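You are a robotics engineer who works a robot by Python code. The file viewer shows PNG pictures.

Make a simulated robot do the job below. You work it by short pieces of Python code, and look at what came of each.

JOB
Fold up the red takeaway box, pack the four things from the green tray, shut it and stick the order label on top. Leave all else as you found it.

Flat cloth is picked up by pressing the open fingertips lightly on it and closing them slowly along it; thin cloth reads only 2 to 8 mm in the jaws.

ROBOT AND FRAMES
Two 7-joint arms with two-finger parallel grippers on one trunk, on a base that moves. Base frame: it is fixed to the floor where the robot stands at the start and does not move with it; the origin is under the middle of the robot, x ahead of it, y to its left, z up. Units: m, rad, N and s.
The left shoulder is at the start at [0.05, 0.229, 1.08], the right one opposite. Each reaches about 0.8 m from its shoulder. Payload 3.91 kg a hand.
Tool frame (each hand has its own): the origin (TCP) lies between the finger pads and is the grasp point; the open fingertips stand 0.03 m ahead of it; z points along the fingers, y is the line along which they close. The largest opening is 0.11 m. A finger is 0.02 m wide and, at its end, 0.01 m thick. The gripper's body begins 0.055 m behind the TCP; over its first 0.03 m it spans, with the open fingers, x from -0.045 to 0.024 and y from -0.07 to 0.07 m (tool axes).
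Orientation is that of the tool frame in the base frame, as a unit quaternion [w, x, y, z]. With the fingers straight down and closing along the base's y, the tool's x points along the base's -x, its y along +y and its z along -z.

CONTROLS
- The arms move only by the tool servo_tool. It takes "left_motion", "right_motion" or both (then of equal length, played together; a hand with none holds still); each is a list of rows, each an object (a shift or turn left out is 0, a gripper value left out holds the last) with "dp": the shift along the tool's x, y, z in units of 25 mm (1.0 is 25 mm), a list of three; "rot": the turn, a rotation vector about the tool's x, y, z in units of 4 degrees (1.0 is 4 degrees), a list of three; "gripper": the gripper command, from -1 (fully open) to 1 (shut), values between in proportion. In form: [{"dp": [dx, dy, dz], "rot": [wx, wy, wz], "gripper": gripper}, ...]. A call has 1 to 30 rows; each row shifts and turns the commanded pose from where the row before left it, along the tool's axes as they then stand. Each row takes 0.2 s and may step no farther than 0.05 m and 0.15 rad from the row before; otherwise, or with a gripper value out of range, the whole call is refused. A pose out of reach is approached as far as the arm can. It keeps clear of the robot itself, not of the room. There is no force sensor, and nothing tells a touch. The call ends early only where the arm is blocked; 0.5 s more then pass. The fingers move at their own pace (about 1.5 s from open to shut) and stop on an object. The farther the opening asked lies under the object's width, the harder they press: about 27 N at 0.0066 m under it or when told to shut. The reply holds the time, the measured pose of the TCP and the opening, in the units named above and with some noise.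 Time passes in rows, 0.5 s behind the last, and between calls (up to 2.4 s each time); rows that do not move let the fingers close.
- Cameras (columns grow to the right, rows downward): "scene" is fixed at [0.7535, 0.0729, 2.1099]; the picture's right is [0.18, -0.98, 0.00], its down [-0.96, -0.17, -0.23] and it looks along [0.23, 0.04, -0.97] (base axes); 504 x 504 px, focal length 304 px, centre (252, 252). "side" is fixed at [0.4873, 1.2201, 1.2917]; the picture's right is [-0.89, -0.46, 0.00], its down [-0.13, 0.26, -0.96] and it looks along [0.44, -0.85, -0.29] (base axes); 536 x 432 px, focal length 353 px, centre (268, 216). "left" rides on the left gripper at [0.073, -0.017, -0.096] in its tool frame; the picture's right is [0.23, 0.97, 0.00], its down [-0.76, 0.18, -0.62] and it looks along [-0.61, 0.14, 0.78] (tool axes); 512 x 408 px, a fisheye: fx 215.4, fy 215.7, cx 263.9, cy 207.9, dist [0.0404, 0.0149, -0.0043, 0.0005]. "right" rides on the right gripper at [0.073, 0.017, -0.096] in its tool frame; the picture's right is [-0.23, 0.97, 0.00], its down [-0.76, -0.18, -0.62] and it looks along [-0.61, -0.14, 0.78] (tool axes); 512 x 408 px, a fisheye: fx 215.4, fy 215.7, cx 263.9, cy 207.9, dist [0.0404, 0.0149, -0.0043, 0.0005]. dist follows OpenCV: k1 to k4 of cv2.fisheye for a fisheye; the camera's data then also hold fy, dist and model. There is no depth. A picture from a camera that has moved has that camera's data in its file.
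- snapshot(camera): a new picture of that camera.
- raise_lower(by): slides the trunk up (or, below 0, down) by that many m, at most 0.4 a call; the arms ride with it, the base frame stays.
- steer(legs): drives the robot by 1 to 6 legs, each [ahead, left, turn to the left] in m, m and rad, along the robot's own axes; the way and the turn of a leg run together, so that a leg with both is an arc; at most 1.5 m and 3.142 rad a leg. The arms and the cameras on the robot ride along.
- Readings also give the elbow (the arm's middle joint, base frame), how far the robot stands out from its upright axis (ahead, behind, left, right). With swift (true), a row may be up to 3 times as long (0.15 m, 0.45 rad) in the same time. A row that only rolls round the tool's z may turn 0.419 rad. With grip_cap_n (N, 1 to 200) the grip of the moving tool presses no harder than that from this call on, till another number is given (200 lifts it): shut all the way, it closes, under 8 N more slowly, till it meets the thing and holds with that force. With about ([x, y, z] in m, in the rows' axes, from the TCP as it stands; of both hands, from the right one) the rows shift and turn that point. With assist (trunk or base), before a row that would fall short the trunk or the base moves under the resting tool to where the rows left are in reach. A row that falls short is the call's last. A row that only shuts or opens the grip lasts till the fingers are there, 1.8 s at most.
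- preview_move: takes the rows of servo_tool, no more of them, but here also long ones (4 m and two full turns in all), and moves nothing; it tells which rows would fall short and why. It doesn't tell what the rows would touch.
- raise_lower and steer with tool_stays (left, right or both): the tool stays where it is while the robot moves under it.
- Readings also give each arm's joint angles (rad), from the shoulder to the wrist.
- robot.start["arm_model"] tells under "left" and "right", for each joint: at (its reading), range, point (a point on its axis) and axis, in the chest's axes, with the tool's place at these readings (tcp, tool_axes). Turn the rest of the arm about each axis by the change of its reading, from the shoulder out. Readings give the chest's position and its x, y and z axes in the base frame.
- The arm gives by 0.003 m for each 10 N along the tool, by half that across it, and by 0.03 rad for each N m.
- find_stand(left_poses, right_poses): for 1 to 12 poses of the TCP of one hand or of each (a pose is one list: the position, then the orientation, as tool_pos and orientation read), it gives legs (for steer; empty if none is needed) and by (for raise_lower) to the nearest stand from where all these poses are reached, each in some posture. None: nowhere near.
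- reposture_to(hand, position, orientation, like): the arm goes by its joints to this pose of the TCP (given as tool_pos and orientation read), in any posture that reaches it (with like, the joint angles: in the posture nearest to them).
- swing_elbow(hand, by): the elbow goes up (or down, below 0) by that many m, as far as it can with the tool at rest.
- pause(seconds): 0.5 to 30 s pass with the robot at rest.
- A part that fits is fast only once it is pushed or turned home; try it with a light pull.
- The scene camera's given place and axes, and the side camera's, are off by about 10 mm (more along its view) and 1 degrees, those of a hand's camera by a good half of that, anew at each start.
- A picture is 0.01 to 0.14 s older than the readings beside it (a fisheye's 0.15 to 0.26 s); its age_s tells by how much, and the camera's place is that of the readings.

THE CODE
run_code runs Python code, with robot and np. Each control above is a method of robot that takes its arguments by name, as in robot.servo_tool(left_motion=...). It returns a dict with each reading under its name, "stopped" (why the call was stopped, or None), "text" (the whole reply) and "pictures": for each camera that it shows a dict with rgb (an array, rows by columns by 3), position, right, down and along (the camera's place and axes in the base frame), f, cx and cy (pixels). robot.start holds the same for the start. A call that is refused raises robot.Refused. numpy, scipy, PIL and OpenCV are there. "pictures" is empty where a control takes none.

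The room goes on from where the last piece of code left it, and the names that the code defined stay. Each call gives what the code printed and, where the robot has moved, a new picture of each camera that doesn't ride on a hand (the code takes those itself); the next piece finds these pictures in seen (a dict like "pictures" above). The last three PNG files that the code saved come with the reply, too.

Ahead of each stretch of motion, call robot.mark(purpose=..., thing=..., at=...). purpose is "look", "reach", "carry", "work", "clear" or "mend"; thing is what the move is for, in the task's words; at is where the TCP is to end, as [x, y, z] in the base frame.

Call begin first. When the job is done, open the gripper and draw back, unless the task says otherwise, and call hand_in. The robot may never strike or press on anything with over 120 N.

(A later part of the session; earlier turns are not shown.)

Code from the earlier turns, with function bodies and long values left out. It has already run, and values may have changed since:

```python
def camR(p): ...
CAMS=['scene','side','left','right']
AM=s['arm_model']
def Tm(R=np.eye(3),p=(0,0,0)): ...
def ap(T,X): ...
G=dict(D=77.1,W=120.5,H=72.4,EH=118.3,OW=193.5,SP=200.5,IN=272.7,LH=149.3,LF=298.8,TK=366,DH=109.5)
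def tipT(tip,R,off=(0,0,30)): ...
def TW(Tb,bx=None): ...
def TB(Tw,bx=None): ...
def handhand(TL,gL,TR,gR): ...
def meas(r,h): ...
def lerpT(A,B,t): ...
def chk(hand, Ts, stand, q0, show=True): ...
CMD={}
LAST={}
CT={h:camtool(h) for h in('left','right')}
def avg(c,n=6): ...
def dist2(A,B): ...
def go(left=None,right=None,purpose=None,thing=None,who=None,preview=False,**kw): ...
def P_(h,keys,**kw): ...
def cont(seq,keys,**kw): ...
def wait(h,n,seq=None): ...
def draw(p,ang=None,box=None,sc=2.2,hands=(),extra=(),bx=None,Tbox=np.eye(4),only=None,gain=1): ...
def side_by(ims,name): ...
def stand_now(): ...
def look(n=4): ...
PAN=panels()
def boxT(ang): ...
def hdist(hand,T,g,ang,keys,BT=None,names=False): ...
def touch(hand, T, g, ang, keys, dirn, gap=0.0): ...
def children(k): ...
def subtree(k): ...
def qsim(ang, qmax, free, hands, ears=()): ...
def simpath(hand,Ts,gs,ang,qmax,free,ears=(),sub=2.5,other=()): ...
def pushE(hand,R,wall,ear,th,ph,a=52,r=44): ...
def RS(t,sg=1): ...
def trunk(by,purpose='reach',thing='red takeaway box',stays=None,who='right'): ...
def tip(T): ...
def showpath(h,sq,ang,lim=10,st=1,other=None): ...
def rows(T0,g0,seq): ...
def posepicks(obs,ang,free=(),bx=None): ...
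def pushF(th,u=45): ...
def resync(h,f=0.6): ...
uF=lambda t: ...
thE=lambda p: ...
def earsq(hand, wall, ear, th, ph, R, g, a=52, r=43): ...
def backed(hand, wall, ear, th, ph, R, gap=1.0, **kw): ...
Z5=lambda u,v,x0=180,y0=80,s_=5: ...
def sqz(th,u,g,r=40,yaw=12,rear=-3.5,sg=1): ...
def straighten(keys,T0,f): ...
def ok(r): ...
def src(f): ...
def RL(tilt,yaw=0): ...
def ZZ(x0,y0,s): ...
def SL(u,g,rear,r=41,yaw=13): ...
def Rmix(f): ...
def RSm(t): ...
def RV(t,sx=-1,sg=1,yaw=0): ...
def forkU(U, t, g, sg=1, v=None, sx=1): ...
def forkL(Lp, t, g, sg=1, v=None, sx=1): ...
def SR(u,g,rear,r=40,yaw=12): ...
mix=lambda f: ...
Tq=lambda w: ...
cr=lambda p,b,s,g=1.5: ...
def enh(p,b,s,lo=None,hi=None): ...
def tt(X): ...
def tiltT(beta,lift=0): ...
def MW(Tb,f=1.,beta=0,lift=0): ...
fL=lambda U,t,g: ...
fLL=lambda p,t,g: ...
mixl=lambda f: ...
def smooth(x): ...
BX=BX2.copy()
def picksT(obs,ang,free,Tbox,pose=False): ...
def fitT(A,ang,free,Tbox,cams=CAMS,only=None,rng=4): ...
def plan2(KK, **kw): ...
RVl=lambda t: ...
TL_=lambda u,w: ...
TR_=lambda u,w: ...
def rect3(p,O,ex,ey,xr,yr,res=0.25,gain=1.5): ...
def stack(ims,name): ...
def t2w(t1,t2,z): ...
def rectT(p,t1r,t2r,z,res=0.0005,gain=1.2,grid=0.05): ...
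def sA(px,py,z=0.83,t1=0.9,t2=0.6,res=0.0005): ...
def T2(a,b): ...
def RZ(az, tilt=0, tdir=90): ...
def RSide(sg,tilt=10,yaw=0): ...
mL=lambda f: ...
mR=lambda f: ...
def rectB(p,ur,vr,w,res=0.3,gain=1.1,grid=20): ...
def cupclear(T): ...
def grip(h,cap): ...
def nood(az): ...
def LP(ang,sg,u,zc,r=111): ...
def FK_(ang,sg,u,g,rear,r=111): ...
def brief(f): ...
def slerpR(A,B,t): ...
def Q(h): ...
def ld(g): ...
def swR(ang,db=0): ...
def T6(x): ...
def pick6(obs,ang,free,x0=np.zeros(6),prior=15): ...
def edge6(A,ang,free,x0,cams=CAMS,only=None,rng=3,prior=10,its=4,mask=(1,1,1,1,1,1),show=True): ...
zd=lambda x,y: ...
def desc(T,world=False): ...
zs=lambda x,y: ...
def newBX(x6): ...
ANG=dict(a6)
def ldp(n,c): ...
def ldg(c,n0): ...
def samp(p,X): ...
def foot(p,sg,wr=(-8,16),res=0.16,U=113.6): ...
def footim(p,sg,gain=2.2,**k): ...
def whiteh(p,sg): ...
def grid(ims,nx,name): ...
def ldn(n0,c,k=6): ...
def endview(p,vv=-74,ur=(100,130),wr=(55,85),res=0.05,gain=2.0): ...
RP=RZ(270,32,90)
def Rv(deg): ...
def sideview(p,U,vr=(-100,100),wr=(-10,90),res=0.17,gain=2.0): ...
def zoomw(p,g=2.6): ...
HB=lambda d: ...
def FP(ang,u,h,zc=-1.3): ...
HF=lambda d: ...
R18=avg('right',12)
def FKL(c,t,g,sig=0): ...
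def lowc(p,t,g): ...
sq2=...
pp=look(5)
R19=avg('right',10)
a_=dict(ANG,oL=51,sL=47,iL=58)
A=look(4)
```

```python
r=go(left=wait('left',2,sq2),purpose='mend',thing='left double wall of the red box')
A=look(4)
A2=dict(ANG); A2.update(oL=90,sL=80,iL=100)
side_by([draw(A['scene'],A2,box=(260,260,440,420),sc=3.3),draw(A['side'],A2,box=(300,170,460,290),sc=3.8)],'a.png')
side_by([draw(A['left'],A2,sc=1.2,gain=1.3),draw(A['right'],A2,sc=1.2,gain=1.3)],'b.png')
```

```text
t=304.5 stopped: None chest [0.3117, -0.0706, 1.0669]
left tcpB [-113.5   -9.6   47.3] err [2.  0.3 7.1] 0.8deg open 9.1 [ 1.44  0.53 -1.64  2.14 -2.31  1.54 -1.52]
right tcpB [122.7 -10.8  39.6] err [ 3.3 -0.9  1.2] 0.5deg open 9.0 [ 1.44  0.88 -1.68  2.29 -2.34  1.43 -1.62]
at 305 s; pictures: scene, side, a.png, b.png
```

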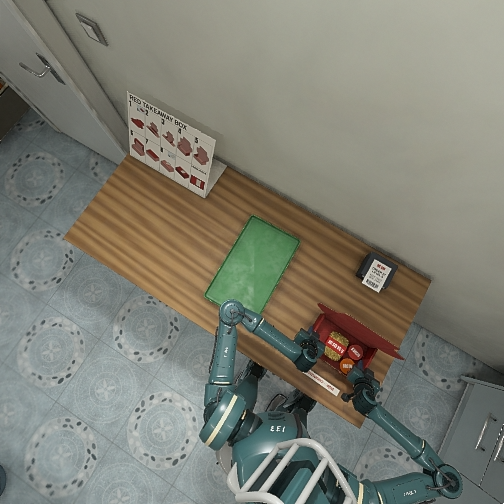

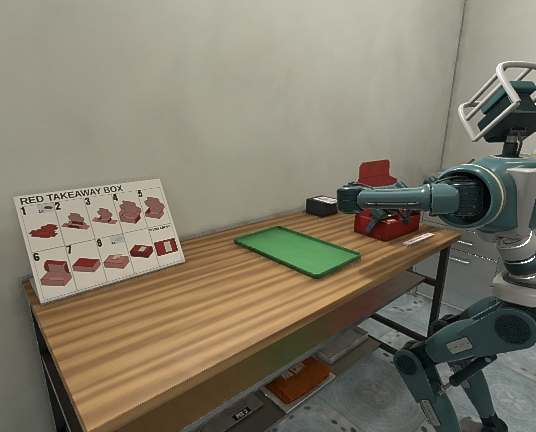

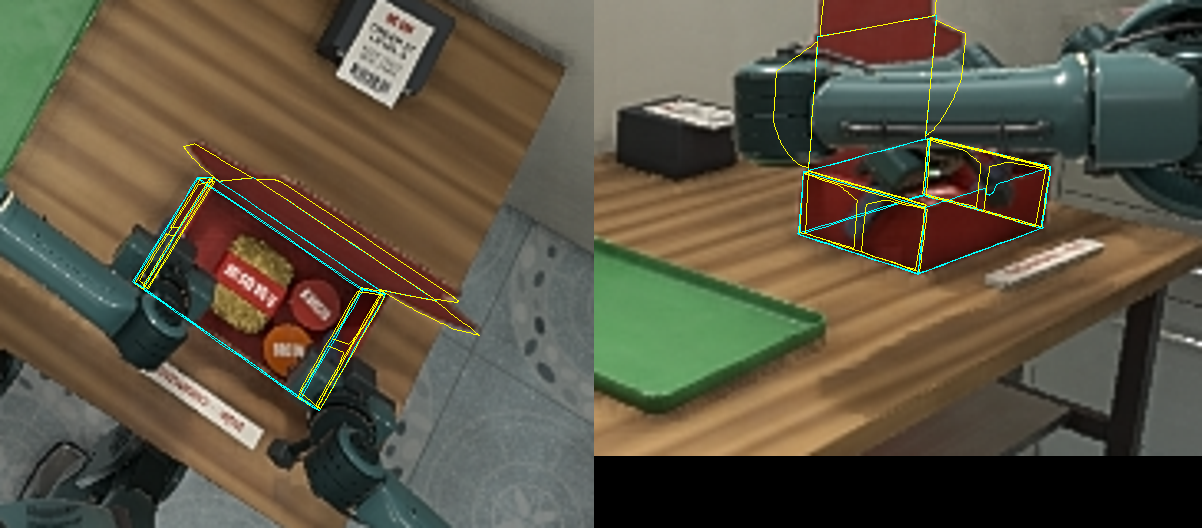

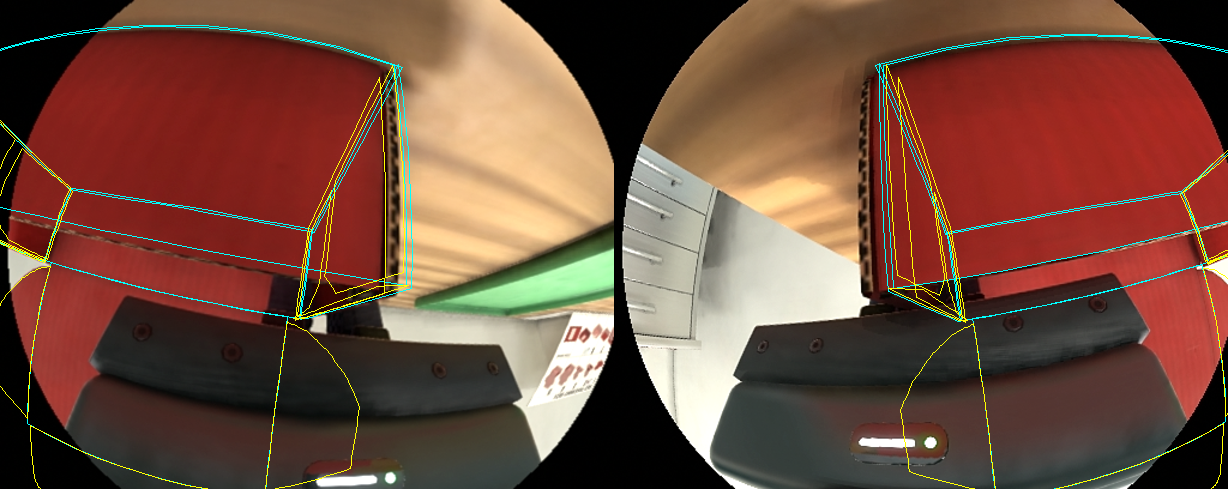

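```python
def mnow(n=5):
    out={}
    rs=[robot.snapshot(camera='scene') for i in range(n)]
    return rs
rs=mnow(4)
print([k for k in rs[0] if k not in('pictures',)])
for h in('left','right'):
    try:
        Ts=[TB(meas(r,h)) for r in rs]
        print(h,np.round(np.mean([tip(T) for T in Ts],0),1),np.round(np.mean([T[:3,1] for T in Ts],0),3),'cmd',np.round(tip(TB(CMD[h])),1))
    except Exception as e: print(e)
side_by([cr(A['left'],(220,20,400,290),3.3,1.6),cr(A['right'],(160,20,340,290),3.3,1.6)],'a.png')
cr(A['scene'],(295,295,400,410),9,1.8).save('b.png')
```

```text
['stopped', 'text', 'taken']
'left_orientation'
'right_orientation'
at 305 s; pictures: a.png, b.png
```

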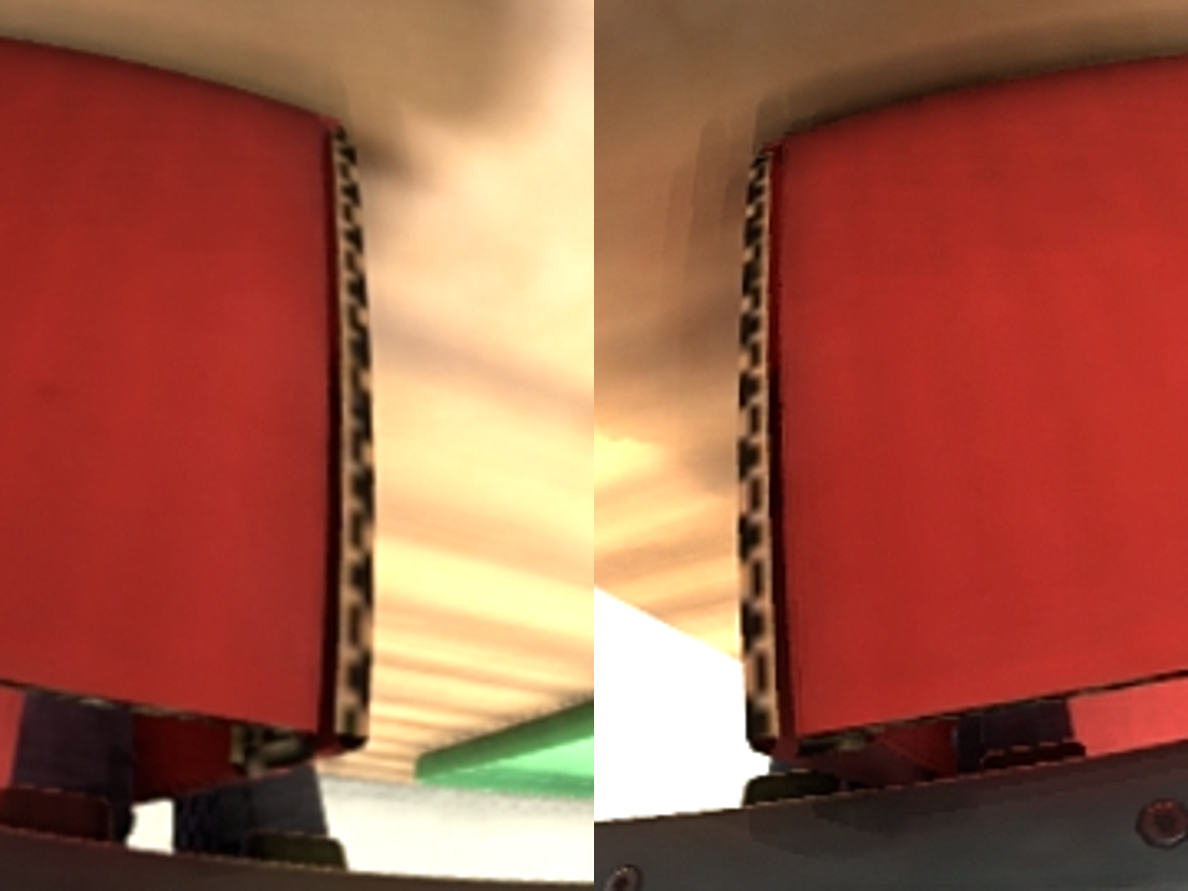

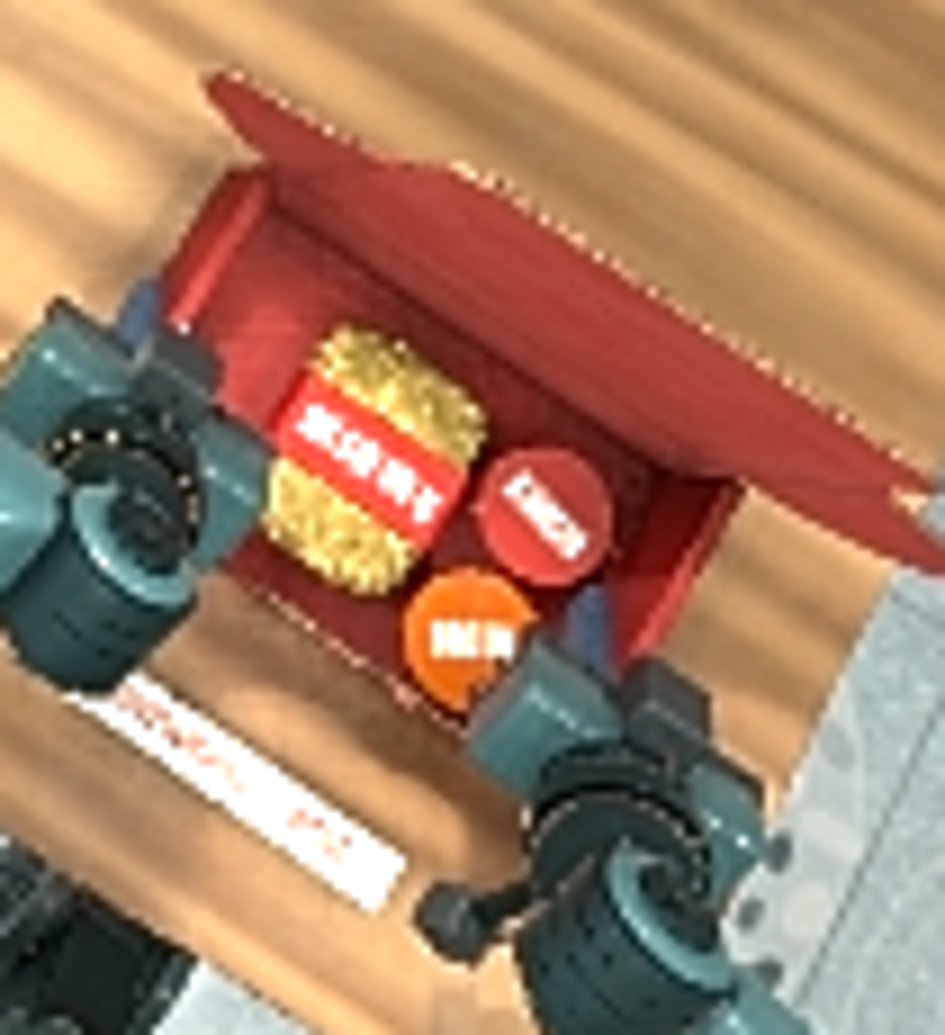

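```python
def mtool(A,h):
    p=A[h]; return TB(Tm(camR(p),p['position'])@np.linalg.inv(CT[h]))
A=look(8)
for h in('left','right'):
    T=mtool(A,h); C=TB(CMD[h]); print(h,'tip',np.round(tip(T),1),'tcp',np.round(T[:3,3],1),'y',np.round(T[:3,1],3),'| cmd tip',np.round(tip(C),1),np.round(C[:3,3],1))
print(LAST['r']['text'])
```

```text
left tip [-112.8    7.2   22.8] tcp [-112.8   -9.1   48. ] y [-1.     0.002  0.003] | cmd tip [-115.5    6.    14.8] [-115.5   -9.9   40.2]
right tip [121.4   7.8  14.5] tcp [121.3  -8.3  39.8] y [-1.    -0.001 -0.005] | cmd tip [119.4   6.   13. ] [119.4  -9.9  38.4]
time_s: 304.5
left_tool_pos: [0.737, -0.1757, 0.85]
left_orientation: [0.276, 0.201, 0.938, -0.057]
left_opening: 0.0091
left_joint angles: [1.44, 0.532, -1.644, 2.145, -2.314, 1.541, -1.52]
left_elbow: [0.7544, 0.1452, 1.0285]
right_tool_pos: [0.6386, -0.3904, 0.8423]
right_orientation: [0.272, 0.201, 0.939, -0.061]
right_opening: 0.009
right_joint angles: [1.443, 0.883, -1.681, 2.292, -2.339, 1.426, -1.62]
right_elbow: [0.3779, -0.5885, 1.0358]
left joints allow a turn about the tool's z of: [2.094, -5.061]
trunk travel left (down, up): [-0.289, 0.214]
robot x, y, heading: [0.3126, -0.0743, -0.399]
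stands out: [0.456, 0.295, 0.426, 0.517]
chest position: [0.3117, -0.0706, 1.0669]
chest axes: [[0.922, -0.3872, 0.0008], [0.3872, 0.922, 0.0004], [-0.0009, 0.0, 1.0]]
at 305 s; pictures: none, as the robot has not moved
```

```python
RL4=Rv(4)@RP
print(np.round(RL4[:,2],3),np.round(RP[:,2],3))
T1=tipT((-118.0,6,17.5),RL4); T2=tipT((-118.0,6,-5),RL4)
sq=P_('left',[(T1,0.)],mm=3,deg=2)
sq=cont(sq,[(T2,0.)],mm=5)
sq=wait('left',1,sq)
print(len(sq))
r=go(left=sq,purpose='work',thing='left double wall: press the tabs into their slots',grip_cap_n=12)
A=look(4)
T=mtool(A,'left'); print(np.round(tip(T),1),np.round(T[:3,1],3))
print(grip('left',4.5))
A2_=look(4)
T=mtool(A2_,'left'); print(np.round(tip(T),1),np.round(T[:3,1],3))
side_by([cr(A['left'],(220,20,400,290),3.3,1.6),cr(A2_['left'],(220,20,400,290),3.3,1.6)],'a.png')
```

```text
[-0.059  0.53  -0.846] [ 0.     0.53  -0.848]
11
t=306.9 stopped: None chest [0.311, -0.0697, 1.0658]
left tcpB [-114.8   -9.9   38. ] err [ 1.5 -0.  17.6] 1.7deg open 10.2 [ 1.44  0.52 -1.66  2.13 -2.32  1.55 -1.54]
right tcpB [120.5 -10.4  38.9] err [ 1.1 -0.5  0.5] 0.4deg open 9.0 [ 1.44  0.88 -1.68  2.29 -2.34  1.42 -1.62]
[-114.9    7.    13.4] [-0.999  0.009  0.041]
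t=307.8 stopped: None chest [0.311, -0.0697, 1.0657]
left tcpB [-115.8  -11.4   37.4] err [ 0.5 -1.5 17. ] 1.4deg open 11.1 [ 1.44  0.51 -1.66  2.12 -2.3   1.55 -1.55]
right tcpB [120.5 -10.4  38.9] err [ 1.1 -0.5  0.5] 0.4deg open 9.0 [ 1.44  0.88 -1.68  2.29 -2.34  1.42 -1.62]
11.1
[-114.8    5.6   11.9] [-0.999  0.011  0.047]
at 308 s; pictures: scene, side, a.png
```

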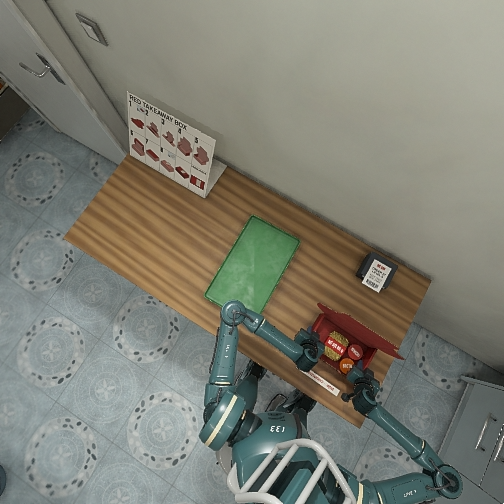

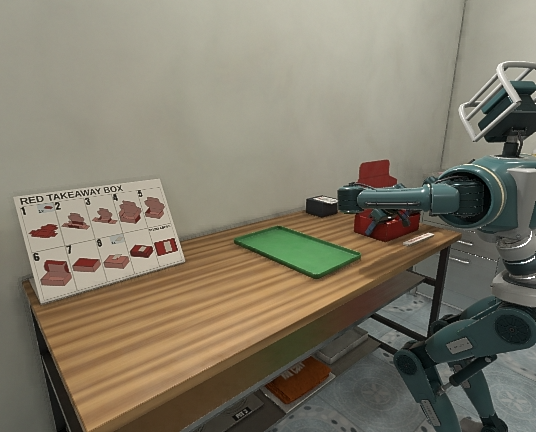

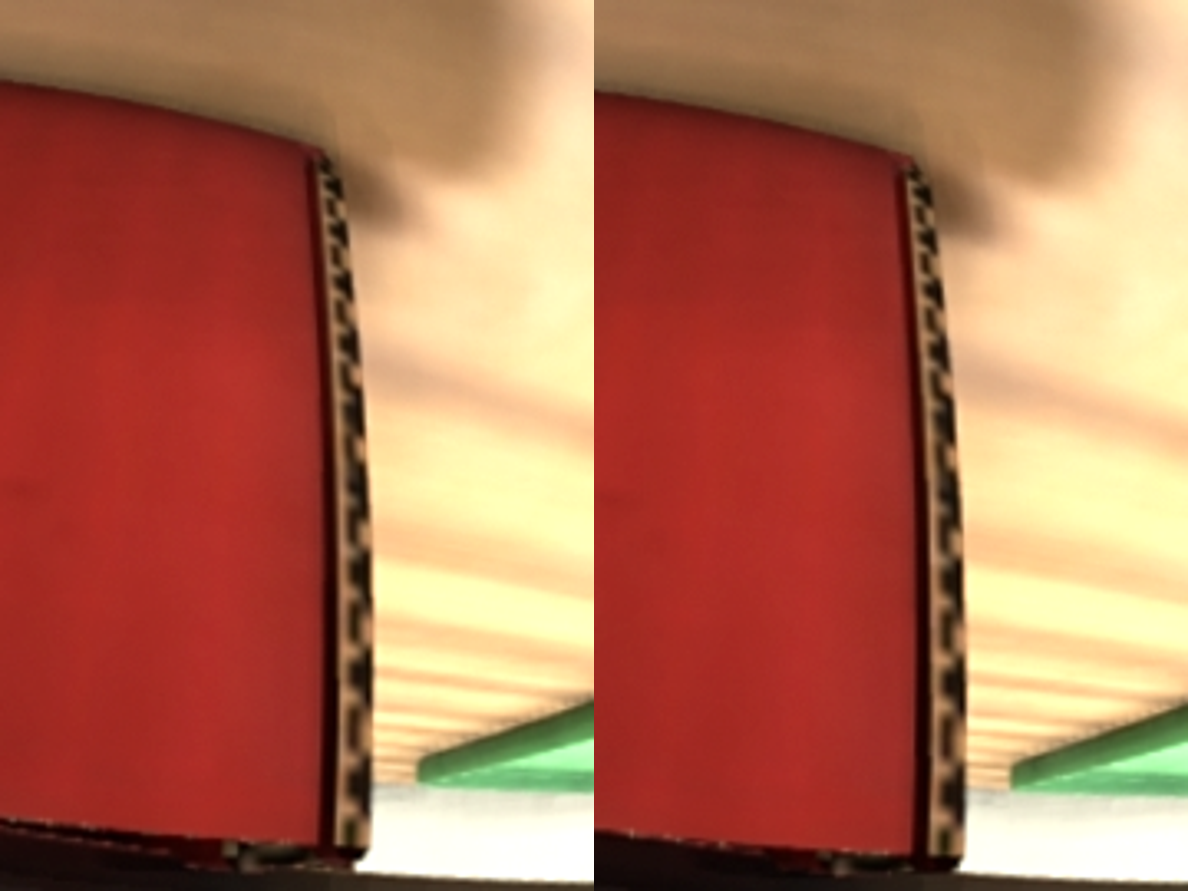

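```python
T3=tipT((-116.3,6,13),RP)
sq=P_('left',[(T3,0.)],mm=6,deg=2)
r=go(left=sq,purpose='work',thing='left double wall: check that the tabs hold')
r=go(left=[(CMD['left'],21.)]*2,grip_cap_n=200)
A=look(4)
T=mtool(A,'left'); print(np.round(tip(T),1),np.round(T[:3,1],3))
side_by([cr(A['left'],(220,20,400,290),3.3,1.6),cr(A['scene'],(300,300,360,390),9.9,1.8)],'a.png')
```

```text
t=309.4 stopped: None chest [0.3139, -0.0712, 1.0662]
left tcpB [-116.8   -8.4   40.7] err [-0.5  1.5  2.3] 0.3deg open 9.4 [ 1.43  0.54 -1.65  2.14 -2.31  1.53 -1.53]
right tcpB [118.9  -9.8  40.7] err [-0.5  0.1  2.3] 0.2deg open 9.0 [ 1.44  0.88 -1.68  2.29 -2.34  1.42 -1.62]
t=310.2 stopped: None chest [0.3138, -0.0713, 1.0663]
left tcpB [-115.8   -8.6   41. ] err [0.5 1.3 2.6] 0.3deg open 20.7 [ 1.44  0.54 -1.65  2.14 -2.31  1.53 -1.53]
right tcpB [119.1  -9.9  40.7] err [-0.3  0.   2.3] 0.2deg open 9.0 [ 1.44  0.88 -1.68  2.29 -2.34  1.42 -1.62]
[-115.5    7.2   17. ] [-1.    -0.001  0.   ]
at 310 s; pictures: scene, side, a.png
```

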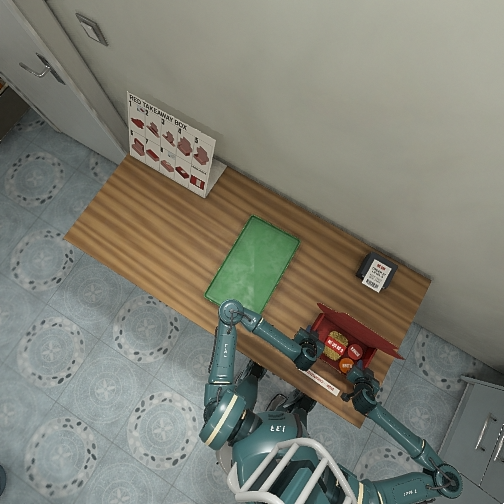

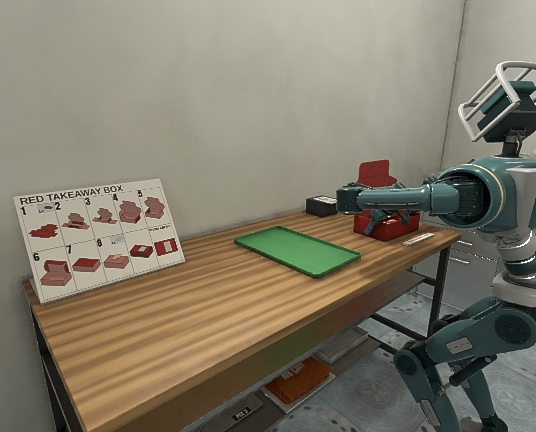

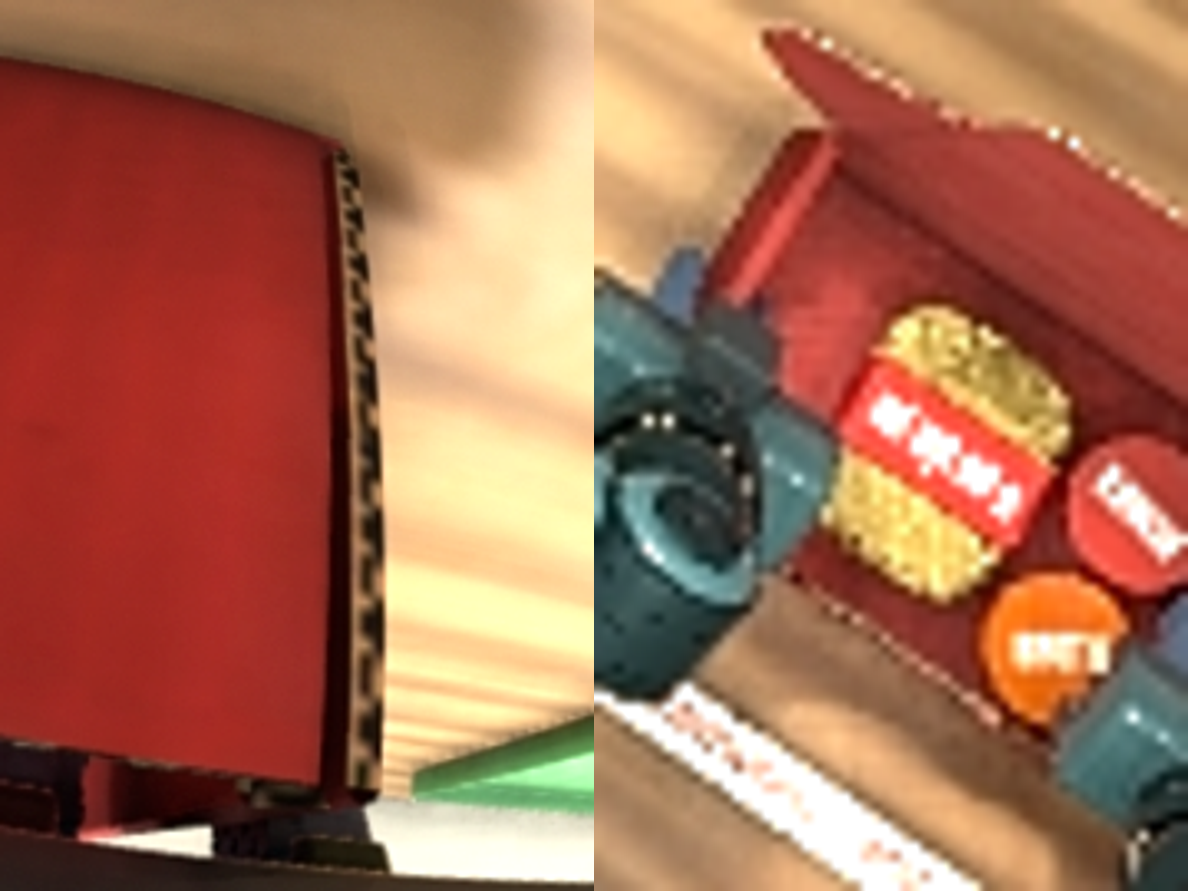

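```python
r=go(left=[(CMD['left'],0.)],grip_cap_n=1.5)
for i in range(2):
    r=go(left=[(CMD['left'],0.)]*3)
A3=look(4)
side_by([cr(A['left'],(220,20,400,290),3.3,1.6),cr(A3['left'],(220,20,400,290),3.3,1.6)],'a.png')
```

```text
t=311.4 stopped: None chest [0.3137, -0.0712, 1.0663]
left tcpB [-116.1   -8.8   41.1] err [0.2 1.1 2.7] 0.2deg open 9.4 [ 1.44  0.54 -1.65  2.14 -2.31  1.53 -1.53]
right tcpB [119.1 -10.   40.7] err [-0.3 -0.1  2.3] 0.2deg open 9.0 [ 1.44  0.88 -1.68  2.29 -2.34  1.42 -1.62]
t=312.1 stopped: None chest [0.3137, -0.0712, 1.0663]
left tcpB [-116.1   -8.8   41.1] err [0.2 1.1 2.7] 0.2deg open 9.4 [ 1.44  0.54 -1.65  2.14 -2.31  1.53 -1.53]
right tcpB [119.1 -10.   40.7] err [-0.3 -0.1  2.3] 0.2deg open 9.0 [ 1.44  0.88 -1.68  2.29 -2.34  1.42 -1.62]
t=312.8 stopped: None chest [0.3137, -0.0712, 1.0663]
left tcpB [-116.1   -8.8   41.1] err [0.2 1.1 2.7] 0.2deg open 9.4 [ 1.44  0.54 -1.65  2.14 -2.31  1.53 -1.53]
right tcpB [119.1 -10.   40.7] err [-0.3 -0.1  2.3] 0.2deg open 9.0 [ 1.44  0.88 -1.68  2.29 -2.34  1.42 -1.62]
at 313 s; pictures: scene, side, a.png
```

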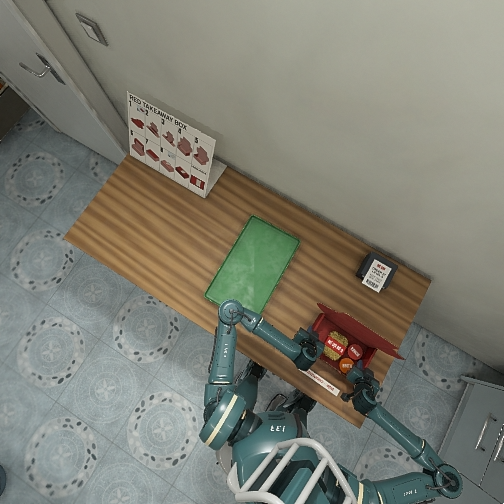

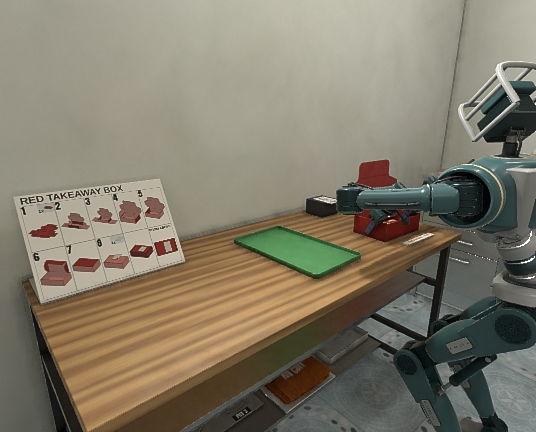

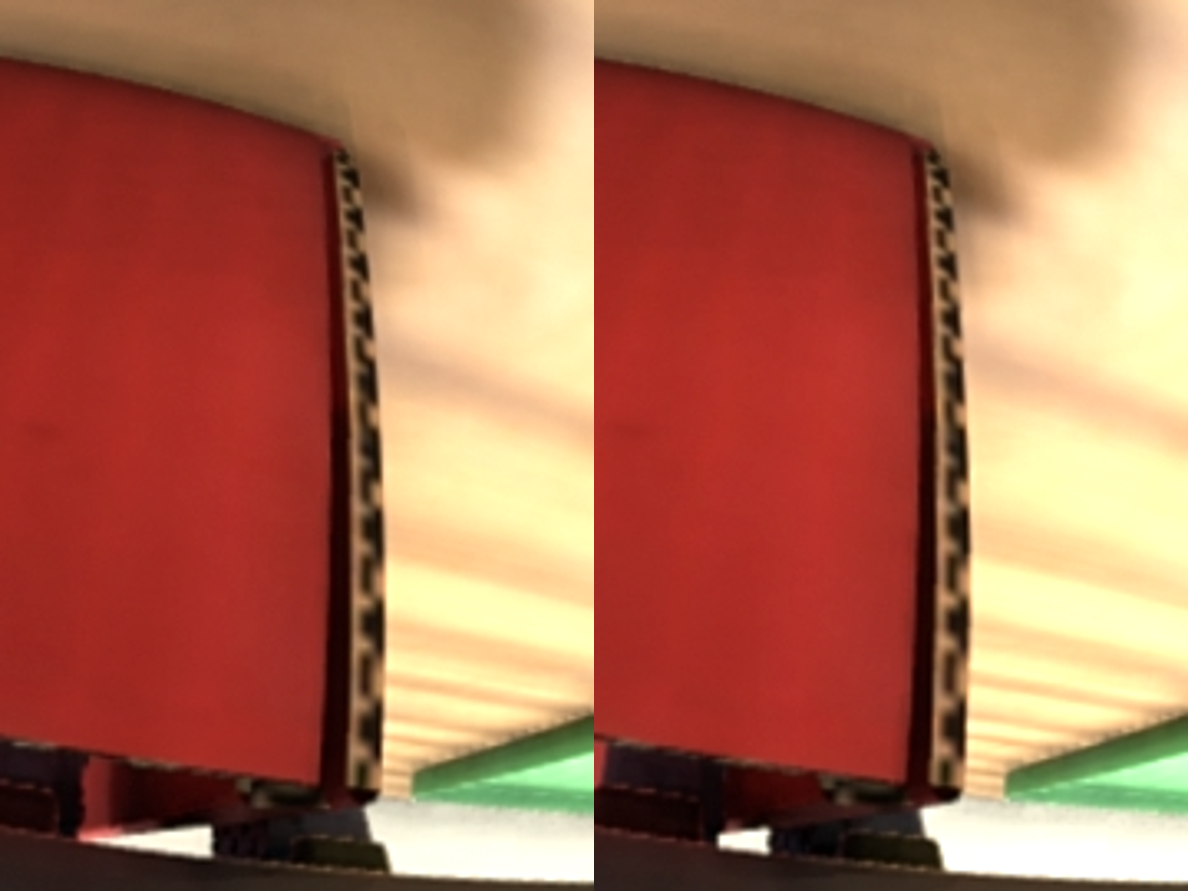

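```python
ANG.update(oL=90,sL=80,iL=100)
for k in['lid','tuck','dR','dL','B','F','iL']:
    print(k,PAN[k][0],PAN[k][1],PAN[k][2],np.round(np.array(PAN[k][3]),1).tolist())
print(G)
A=look(8)
side_by([cr(A['side'],(335,150,425,250),6.5,1.8),draw(A['side'],ANG,box=(335,150,425,250),sc=6.5,gain=1.8)],'a.png')
```

```text
lid B (0, 149.3) (1, 0) [[-109.5, 149.3], [109.5, 149.3], [109.5, 298.8], [-109.5, 298.8]]
tuck lid (0, 298.8) (1, 0) [[-106.0, 298.8], [106.0, 298.8], [104.0, 353.0], [100.0, 362.0], [91.0, 366.0], [-91.0, 366.0], [-100.0, 362.0], [-104.0, 353.0]]
dR lid (109.5, 0) (0, -1) [[109.5, 153.0], [125.0, 158.0], [143.0, 171.0], [162.0, 192.0], [175.0, 215.0], [175.0, 269.6], [109.5, 293.0]]
dL lid (-109.5, 0) (0, 1) [[-109.5, 153.0], [-125.0, 158.0], [-143.0, 171.0], [-162.0, 192.0], [-175.0, 215.0], [-175.0, 269.6], [-109.5, 293.0]]
B base (0, 77.1) (1, 0) [[-118.3, 77.1], [118.3, 77.1], [118.3, 149.3], [-118.3, 149.3]]
F base (0, -77.1) (-1, 0) [[-118.3, -77.1], [118.3, -77.1], [118.3, -149.6], [11.0, -149.6], [7.0, -142.0], [0.0, -139.7], [-7.0, -142.0], [-11.0, -149.6], [-118.3, -149.6]]
iL sL (-200.5, 0) (0, 1) [[-200.5, -74.0], [-270.9, -70.5], [-270.9, -54.0], [-273.8, -52.0], [-273.8, -28.0], [-270.9, -26.0], [-270.9, 26.0], [-273.8, 28.0], [-273.8, 52.0], [-270.9, 54.0], [-270.9, 70.5], [-200.5, 74.0]]
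{'D': 77.1, 'W': 120.5, 'H': 72.4, 'EH': 118.3, 'OW': 193.5, 'SP': 200.5, 'IN': 272.7, 'LH': 149.3, 'LF': 298.8, 'TK': 366, 'DH': 109.5}
at 313 s; pictures: a.png
```

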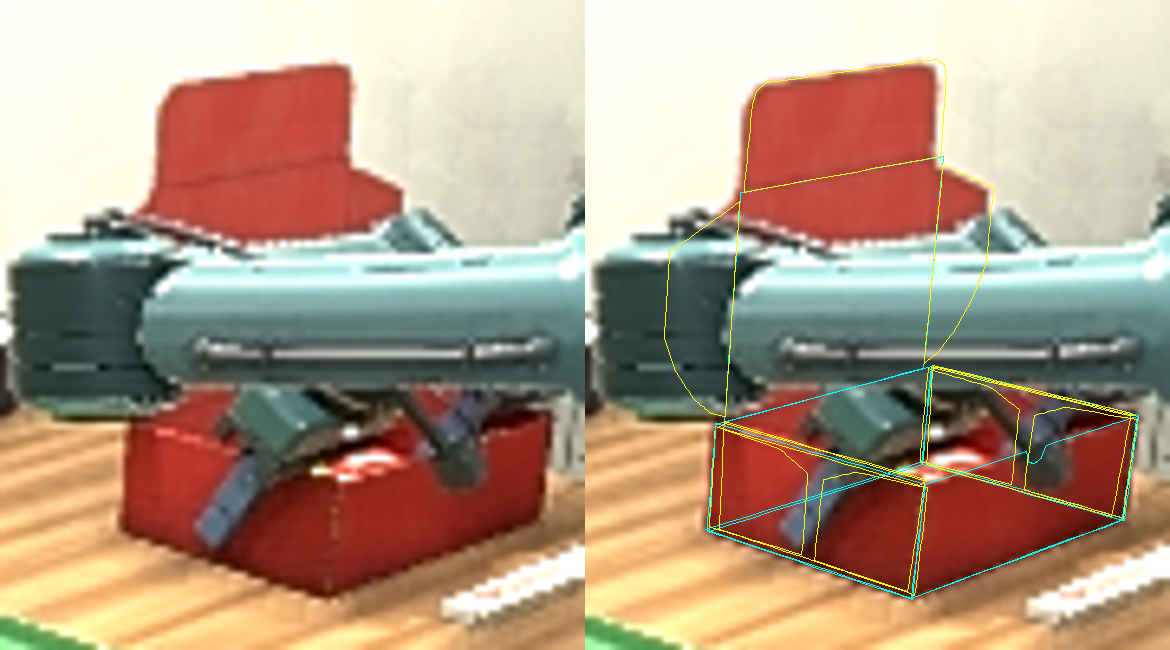

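```python
print(np.round(RSide(1,10,0),2)); print(np.round(RSide(1,0,20),2)); print(np.round(RSide(-1,0,20),2)); print(np.round(RZ(180),2)); print(np.round(RP,2))
print(stand_now(),Q('left'),Q('right'))
print(AM['left']['range'],AM['right']['range'])
ims=[rectB(A[c],(-130,130),(-190,-100),4,res=0.25) for c in('scene','side')]
stack(ims,'a.png') if 'stack' in globals() else None
```

```text
[[-0.17  0.   -0.98]
 [ 0.    1.    0.  ]
 [ 0.98  0.   -0.17]]
[[ 0.    0.34 -0.94]
 [ 0.    0.94  0.34]
 [ 1.    0.    0.  ]]
[[ 0.    0.34  0.94]
 [ 0.   -0.94  0.34]
 [ 1.    0.    0.  ]]
[[-1.  0.  0.]
 [ 0.  1.  0.]
 [ 0.  0. -1.]]
[[-0.   -1.    0.  ]
 [-0.85  0.    0.53]
 [-0.53  0.   -0.85]]
(0.3137, -0.0712, np.float64(-0.39749890953549993), 1.0663) [1.435, 0.541, -1.648, 2.142, -2.306, 1.527, -1.527] [1.443, 0.881, -1.679, 2.293, -2.335, 1.421, -1.618]
[[-1.15192, 2.96706], [-0.40143, 2.56563], [-2.56563, 2.56563], [0.03491, 2.51327], [-2.86234, 2.86234], [-2.00713, 2.00713], [-3.00197, 3.00197]] [[-1.15192, 2.96706], [-0.40143, 2.56563], [-2.56563, 2.56563], [0.03491, 2.51327], [-2.86234, 2.86234], [-2.00713, 2.00713], [-3.00197, 3.00197]]
at 313 s; pictures: a.png
```

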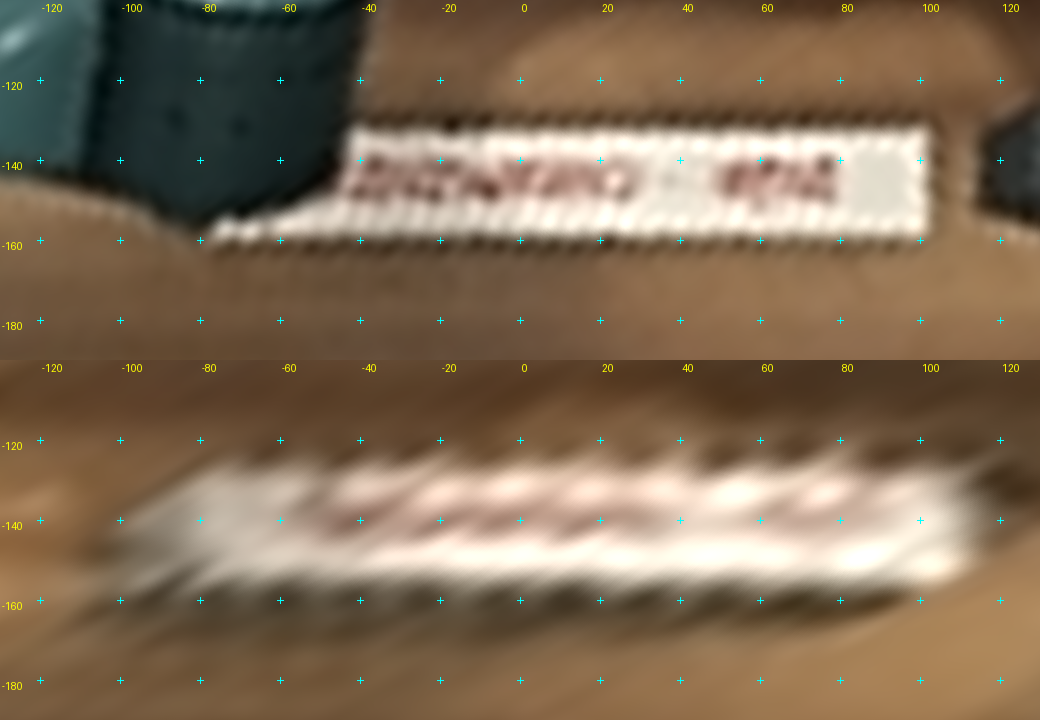

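```python
UO=np.array([1.5,0.5,0.])   # real box minus BX frame
def angf(al,ph,th=0):
    a=dict(ANG); a.update(lid=al,dL=ph,dR=ph,tuck=th); return a
def flapP(sg,al,ph,s_,r_,z=-2.6):
    BT=boxT(angf(al,ph)); return ap(BT['dR' if sg>0 else 'dL'],[sg*(109.5+s_),149.3+r_,z])[0]+UO
GF=46.
def FPush(sg,al,ph,s_=50,r_=85,psi=12,tilt=5,g=GF,back=0.,out=0.):
    R=RSide(sg,tilt,-psi); P=flapP(sg,al,ph,s_,r_)+np.array([sg*out,back,0])
    return tipT(P,R,off=(0,sg*g/2,30))
st=stand_now()
prof=[(0.5,0),(12,8),(20,18),(23,30),(19,45),(12,60),(8,75),(8,88),(12,94),(25,94),(40,94),(52,94)]
for h,sg in(('left',-1),('right',1)):
    Ts=[FPush(sg,a,p) for a,p in prof]
    if h=='left':
        pre=[TB(CMD[h]),tipT((-116,-40,90),RP),tipT((-200,0,150),slerpR(RP,RSide(sg,5,-12),.5)),FPush(sg,.5,0,out=40,back=10)]
    else:
        pre=[TB(CMD[h]),tipT((119,-40,90),RP),tipT((8,-146,30),RZ(180)),tipT((8,-146,0),RZ(180)),tipT((8,-146,95),RZ(180)),tipT((0,-22,95),RZ(180)),tipT((0,-22,29),RZ(180)),tipT((0,-22,95),RZ(180)),tipT((190,0,140),slerpR(RZ(180),RSide(sg,5,-12),.5)),FPush(sg,.5,0,out=40,back=10)]
    allT=pre+Ts; dense=[]; idx=[]
    for a,b in zip(allT[:-1],allT[1:]):
        n=max(1,int(dist2(TW(a),TW(b))[1]/10)); dense+=[lerpT(a,b,(i+1)/n) for i in range(n)]; idx.append(len(dense)-1)
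    o=chk(h,[TW(T) for T in dense],st,Q(h),show=False)
    print(h)
    for i in idx: print(np.round(tip(dense[i])),np.round(o[i][0],2),'err %.3f %.2f marg %.2f'%o[i][1:])
```

```text
left
[-116.  -40.   90.] [ 1.85  0.52 -1.78  2.32 -1.99  1.48 -1.33] err 0.000 0.00 marg 0.19
[-200.    0.  150.] [ 1.63  0.93 -1.44  1.7  -0.99  1.44 -1.79] err 0.000 0.00 marg 0.56
[-203.   70.  156.] [ 1.22  0.78 -1.24  1.11 -0.34  1.52 -1.6 ] err 0.000 0.00 marg 0.49
[-163.   60.  156.] [ 1.19  0.77 -1.21  1.24 -0.37  1.39 -1.56] err 0.000 0.00 marg 0.62
[-162.   36.  153.] [ 1.13  0.84 -1.17  1.37 -0.39  1.34 -1.54] err 0.000 0.00 marg 0.67
[-161.   17.  147.] [ 1.07  0.89 -1.13  1.47 -0.4   1.3  -1.54] err 0.000 0.00 marg 0.71
[-157.    4.  141.] [ 1.03  0.91 -1.1   1.53 -0.42  1.27 -1.54] err 0.000 0.00 marg 0.74
[-149.   -1.  142.] [ 1.    0.9  -1.08  1.56 -0.44  1.24 -1.52] err 0.000 0.00 marg 0.77
[-139.   -0.  147.] [ 1.    0.88 -1.07  1.57 -0.46  1.22 -1.49] err 0.000 0.00 marg 0.79
[-127.   -0.  150.] [ 1.    0.86 -1.05  1.59 -0.48  1.2  -1.46] err 0.000 0.00 marg 0.81
[-116.   -2.  150.] [ 0.99  0.84 -1.05  1.6  -0.5   1.17 -1.45] err 0.000 0.00 marg 0.84
[-111.   -8.  145.] [ 0.97  0.84 -1.03  1.63 -0.52  1.15 -1.44] err 0.000 0.00 marg 0.86
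[-111.  -23.  129.] [ 0.91  0.86 -1.02  1.68 -0.53  1.13 -1.47] err 0.000 0.00 marg 0.83
[-111.  -35.  106.] [ 0.83  0.87 -1.01  1.7  -0.55  1.12 -1.51] err 0.000 0.00 marg 0.81
[-111.  -40.   86.] [ 0.78  0.87 -0.99  1.69 -0.58  1.12 -1.54] err 0.000 0.00 marg 0.82
right
[119. -40.  90.] [ 1.75  0.9  -1.7   2.47 -2.05  1.52 -1.51] err 0.000 0.00 marg 0.04
[   8. -146.   30.] [ 1.75  0.43 -1.78  2.24 -1.53  1.36  0.25] err 0.000 0.00 marg 0.27
[   8. -146.    0.] [ 1.66  0.43 -1.82  2.23 -1.63  1.36  0.26] err 0.000 0.00 marg 0.28
[   8. -146.   95.] [ 1.91  0.45 -1.69  2.23 -1.31  1.41  0.2 ] err 0.000 0.00 marg 0.28
[  0. -22.  95.] [ 1.86  0.4  -1.75  1.79 -1.32  1.46 -0.19] err 0.000 0.00 marg 0.55
[  0. -22.  29.] [ 1.71  0.4  -1.78  1.81 -1.48  1.39 -0.16] err 0.000 0.00 marg 0.62
[  0. -22.  95.] [ 1.86  0.4  -1.74  1.79 -1.33  1.46 -0.19] err 0.000 0.00 marg 0.55
[190.   0. 140.] [ 1.52  1.2  -1.38  1.71 -0.88  1.42 -1.13] err 0.000 0.00 marg 0.59
[206.  70. 156.] [ 1.22  0.93 -1.24  1.   -0.3   1.69 -1.65] err 0.000 0.00 marg 0.31
[166.  60. 156.] [ 1.18  0.94 -1.21  1.18 -0.31  1.55 -1.62] err 0.000 0.00 marg 0.46
[165.  36. 153.] [ 1.12  1.02 -1.17  1.31 -0.31  1.5  -1.62] err 0.000 0.00 marg 0.51
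[164.  17. 147.] [ 1.06  1.07 -1.14  1.41 -0.31  1.46 -1.63] err 0.000 0.00 marg 0.55
[160.   4. 141.] [ 1.01  1.1  -1.11  1.47 -0.32  1.43 -1.63] err 0.000 0.00 marg 0.58
[152.  -1. 142.] [ 0.98  1.1  -1.08  1.51 -0.33  1.4  -1.62] err 0.000 0.00 marg 0.61
[142.  -0. 147.] [ 0.97  1.09 -1.06  1.53 -0.34  1.37 -1.59] err 0.000 0.00 marg 0.63
[130.  -0. 150.] [ 0.97  1.07 -1.04  1.55 -0.36  1.34 -1.57] err 0.000 0.00 marg 0.66
[119.  -2. 150.] [ 0.96  1.06 -1.03  1.58 -0.38  1.31 -1.55] err 0.000 0.00 marg 0.69
[114.  -8. 145.] [ 0.93  1.06 -1.01  1.61 -0.39  1.29 -1.55] err 0.000 0.00 marg 0.71
[114. -23. 129.] [ 0.86  1.09 -0.99  1.66 -0.39  1.27 -1.59] err 0.000 0.00 marg 0.74
[114. -35. 106.] [ 0.78  1.1  -0.97  1.68 -0.4   1.26 -1.64] err 0.000 0.00 marg 0.75
[114. -40.  86.] [ 0.72  1.09 -0.95  1.67 -0.43  1.26 -1.68] err 0.000 0.00 marg 0.75
at 313 s; pictures: none, as the robot has not moved
```

```python
RLs=RSide(-1,5,-12)
sL=[(CMD['left'],14.),(CMD['left'],20.)]
sL=cont(sL,[(tipT((-116.3,-14,90),RP),20.),(tipT((-185,5,130),slerpR(RP,RLs,.35)),34.),(tipT((-215,50,153),slerpR(RP,RLs,.8)),GF),(FPush(-1,.5,0,out=38,back=12),GF)],mm=30,deg=7.5,rnd=0.7)
sR=[(CMD['right'],12.),(CMD['right'],15.)]
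sR=cont(sR,[(tipT((119.4,-12,92),RP),15.),(tipT((75,-75,98),slerpR(RP,RZ(180),.45)),25.),(tipT((20,-135,80),slerpR(RP,RZ(180),.88)),42.),(tipT((8,-145.5,32),RZ(180)),44.)],mm=30,deg=7.5,rnd=0.7)
print(len(sL),len(sR))
showpath('left',sL,ANG); showpath('right',sR,ANG)
N=max(len(sL),len(sR))
print([handhand(TB(sL[min(i,len(sL)-1)][0]),sL[min(i,len(sL)-1)][1],TB(sR[min(i,len(sR)-1)][0]),sR[min(i,len(sR)-1)][1]) for i in range(N)])
r=go(left=sL,right=sR,preview=True)
```

```text
24 19
[-116.    6.   13.] 14 {'base': 'f-:8', 'eFL': 'body:4', 'eBL': 'f+:6', 'oL': 'body:1', 'sL': 'body:1', 'iL': 'body:-0'} tab 9.2 
[-116.    6.   13.] 20 {'base': 'f-:8', 'eFL': 'body:4', 'eBL': 'f+:9', 'oL': 'body:1', 'sL': 'body:1', 'iL': 'body:-0'} tab 9.2 
[-116.    3.   26.] 20 {'eFL': 'f+:9', 'eBL': 'f+:9', 'oL': 'F+:7', 'sL': 'F+:6', 'iL': 'f-:9'} tab 22.1 
[-116.   -4.   50.] 20 {'eFL': 'f+:9', 'eBL': 'f+:9', 'oL': 'f+:7', 'sL': 'f+:6', 'iL': 'f-:9'} tab 46.5 
[-117.  -11.   78.] 20 {'oL': 'f+:8', 'sL': 'f-:6', 'iL': 'f-:8'} tab 73.8 
[-124.  -12.   93.] 21 {} tab 88.8 
[-135.   -9.   99.] 24 {} tab 94.1 
[-146.   -6.  105.] 26 {} tab 99.6 
[-157.   -3.  111.] 28 {} tab 105.5 
[-168.   -0.  118.] 30 {} tab 111.9 
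[-178.    3.  125.] 33 {} tab 117.9 
[-186.    7.  130.] 35 {} tab 120.6 
[-190.   12.  133.] 36 {} tab 121.0 
[-193.   17.  135.] 38 {} tab 121.7 
[-197.   22.  138.] 39 {} tab 123.1 
[-201.   27.  141.] 41 {} tab 125.1 
[-204.   33.  144.] 42 {} tab 127.8 
[-208.   39.  147.] 44 {} tab 131.1 
[-212.   46.  151.] 45 {} tab 135.1 
[-213.   52.  153.] 46 {} tab 138.5 
[-209.   58.  154.] 46 {} tab 138.4 
[-205.   64.  155.] 46 {} tab 129.9 
[-202.   69.  156.] 46 {} tab 123.7 
[-201.   72.  156.] 46 {} tab 120.8 
[119.   6.  13.] 12 {'base': 'f+:8', 'eFR': 'F+:4', 'eBR': 'f+:4', 'oR': 'body:1', 'sR': 'F+:-0', 'iR': 'body:-0'} tab 9.2 
[119.   6.  13.] 15 {'base': 'f+:8', 'eFR': 'body:4', 'eBR': 'f+:5', 'oR': 'body:1', 'sR': 'body:1', 'iR': 'body:-0'} tab 9.2 
[119.   3.  26.] 15 {'eFR': 'f+:5', 'eBR': 'f+:5', 'oR': 'f+:7', 'sR': 'F+:1', 'iR': 'f+:3'} tab 22.3 
[119.  -3.  51.] 15 {'eFR': 'f+:5', 'eBR': 'f+:5', 'oR': 'f+:7', 'sR': 'f+:1', 'iR': 'f+:3'} tab 47.1 
[119.  -9.  79.] 15 {'oR': 'f-:7', 'sR': 'f+:3', 'iR': 'f+:4'} tab 74.8 
[115. -18.  92.] 16 {} tab 88.2 
[108. -29.  94.] 18 {} tab 89.4 
[100. -40.  95.] 20 {} tab 90.3 
[ 92. -51.  96.] 21 {} tab 91.3 
[ 84. -63.  97.] 23 {} tab 92.4 
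[ 76. -74.  97.] 25 {} tab 93.0 
[ 66. -85.  95.] 28 {} tab 91.0 
[ 56. -96.  91.] 31 {} tab 88.0 
[  46. -107.   88.] 34 {} tab 85.3 
[  36. -118.   85.] 37 {} tab 82.8 
[  26. -129.   81.] 40 {} tab 79.9 
[  17. -138.   66.] 43 {} tab 65.6 
[  11. -143.   43.] 44 {} tab 44.5 
[   8. -146.   32.] 44 {} tab 33.5 
[100, 100, 100, 100, 100, 101, 105, 113, 125, 139, 150, 162, 173, 183, 189, 195, 189, 185, 188, 191, 191, 192, 194, 195]
24 rows; every row is in reach
at 313 s; pictures: scene, side
```

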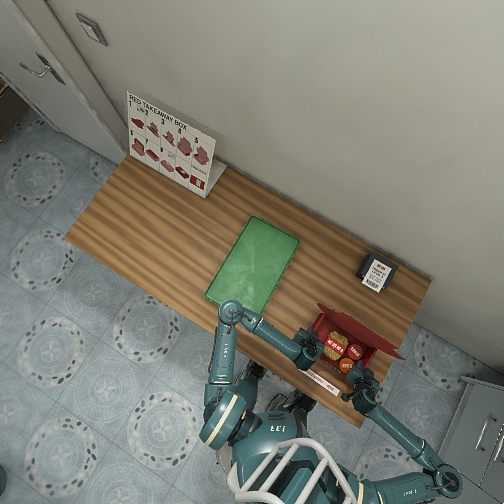

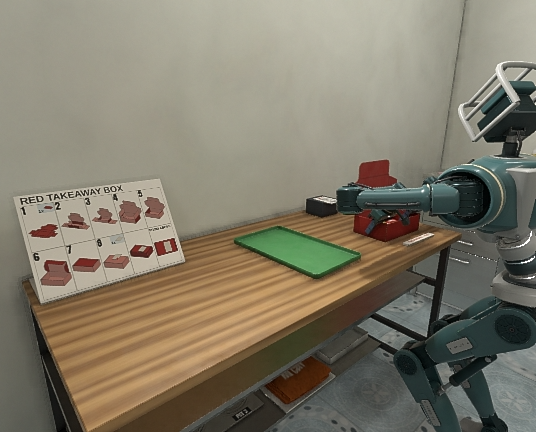

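```python
sR=[(CMD['right'],13.),(CMD['right'],17.)]
sR=cont(sR,[(tipT((119.4,0,38),RP),18.),(tipT((119.4,-12,92),RP),24.),(tipT((75,-75,98),slerpR(RP,RZ(180),.45)),32.),(tipT((20,-135,80),slerpR(RP,RZ(180),.88)),44.),(tipT((8,-145.5,32),RZ(180)),44.)],mm=26,deg=6.5,rnd=0.7)
print(len(sR))
r=go(left=sL,right=sR,purpose='reach',thing='chopsticks',who='right',grip_cap_n=200)
A=look(5)
side_by([draw(A['scene'],ANG,box=(260,260,440,420),sc=3.3),draw(A['side'],ANG,box=(300,150,460,270),sc=3.8)],'a.png')
side_by([draw(A['left'],ANG,sc=1.2,gain=1.3),draw(A['right'],ANG,sc=1.2,gain=1.3)],'b.png')
rectB(A['right'],(-130,130),(-190,-100),5,res=0.25).save('c.png')
```

```text
22
t=318.5 stopped: None chest [0.3138, -0.0709, 1.0717]
left tcpB [-229.4   78.5  161.3] err [0.6 0.5 2.8] 0.2deg open 46.4 [ 1.12  0.73 -1.02  1.09 -0.49  1.55 -1.52]
right tcpB [   7.7 -145.6   61.9] err [-0.3 -0.1 -0.1] 0.2deg open 44.0 [ 1.53  0.46 -1.59  2.24 -1.63  1.57  0.24]
at 319 s; pictures: scene, side, a.png, b.png, c.png
```

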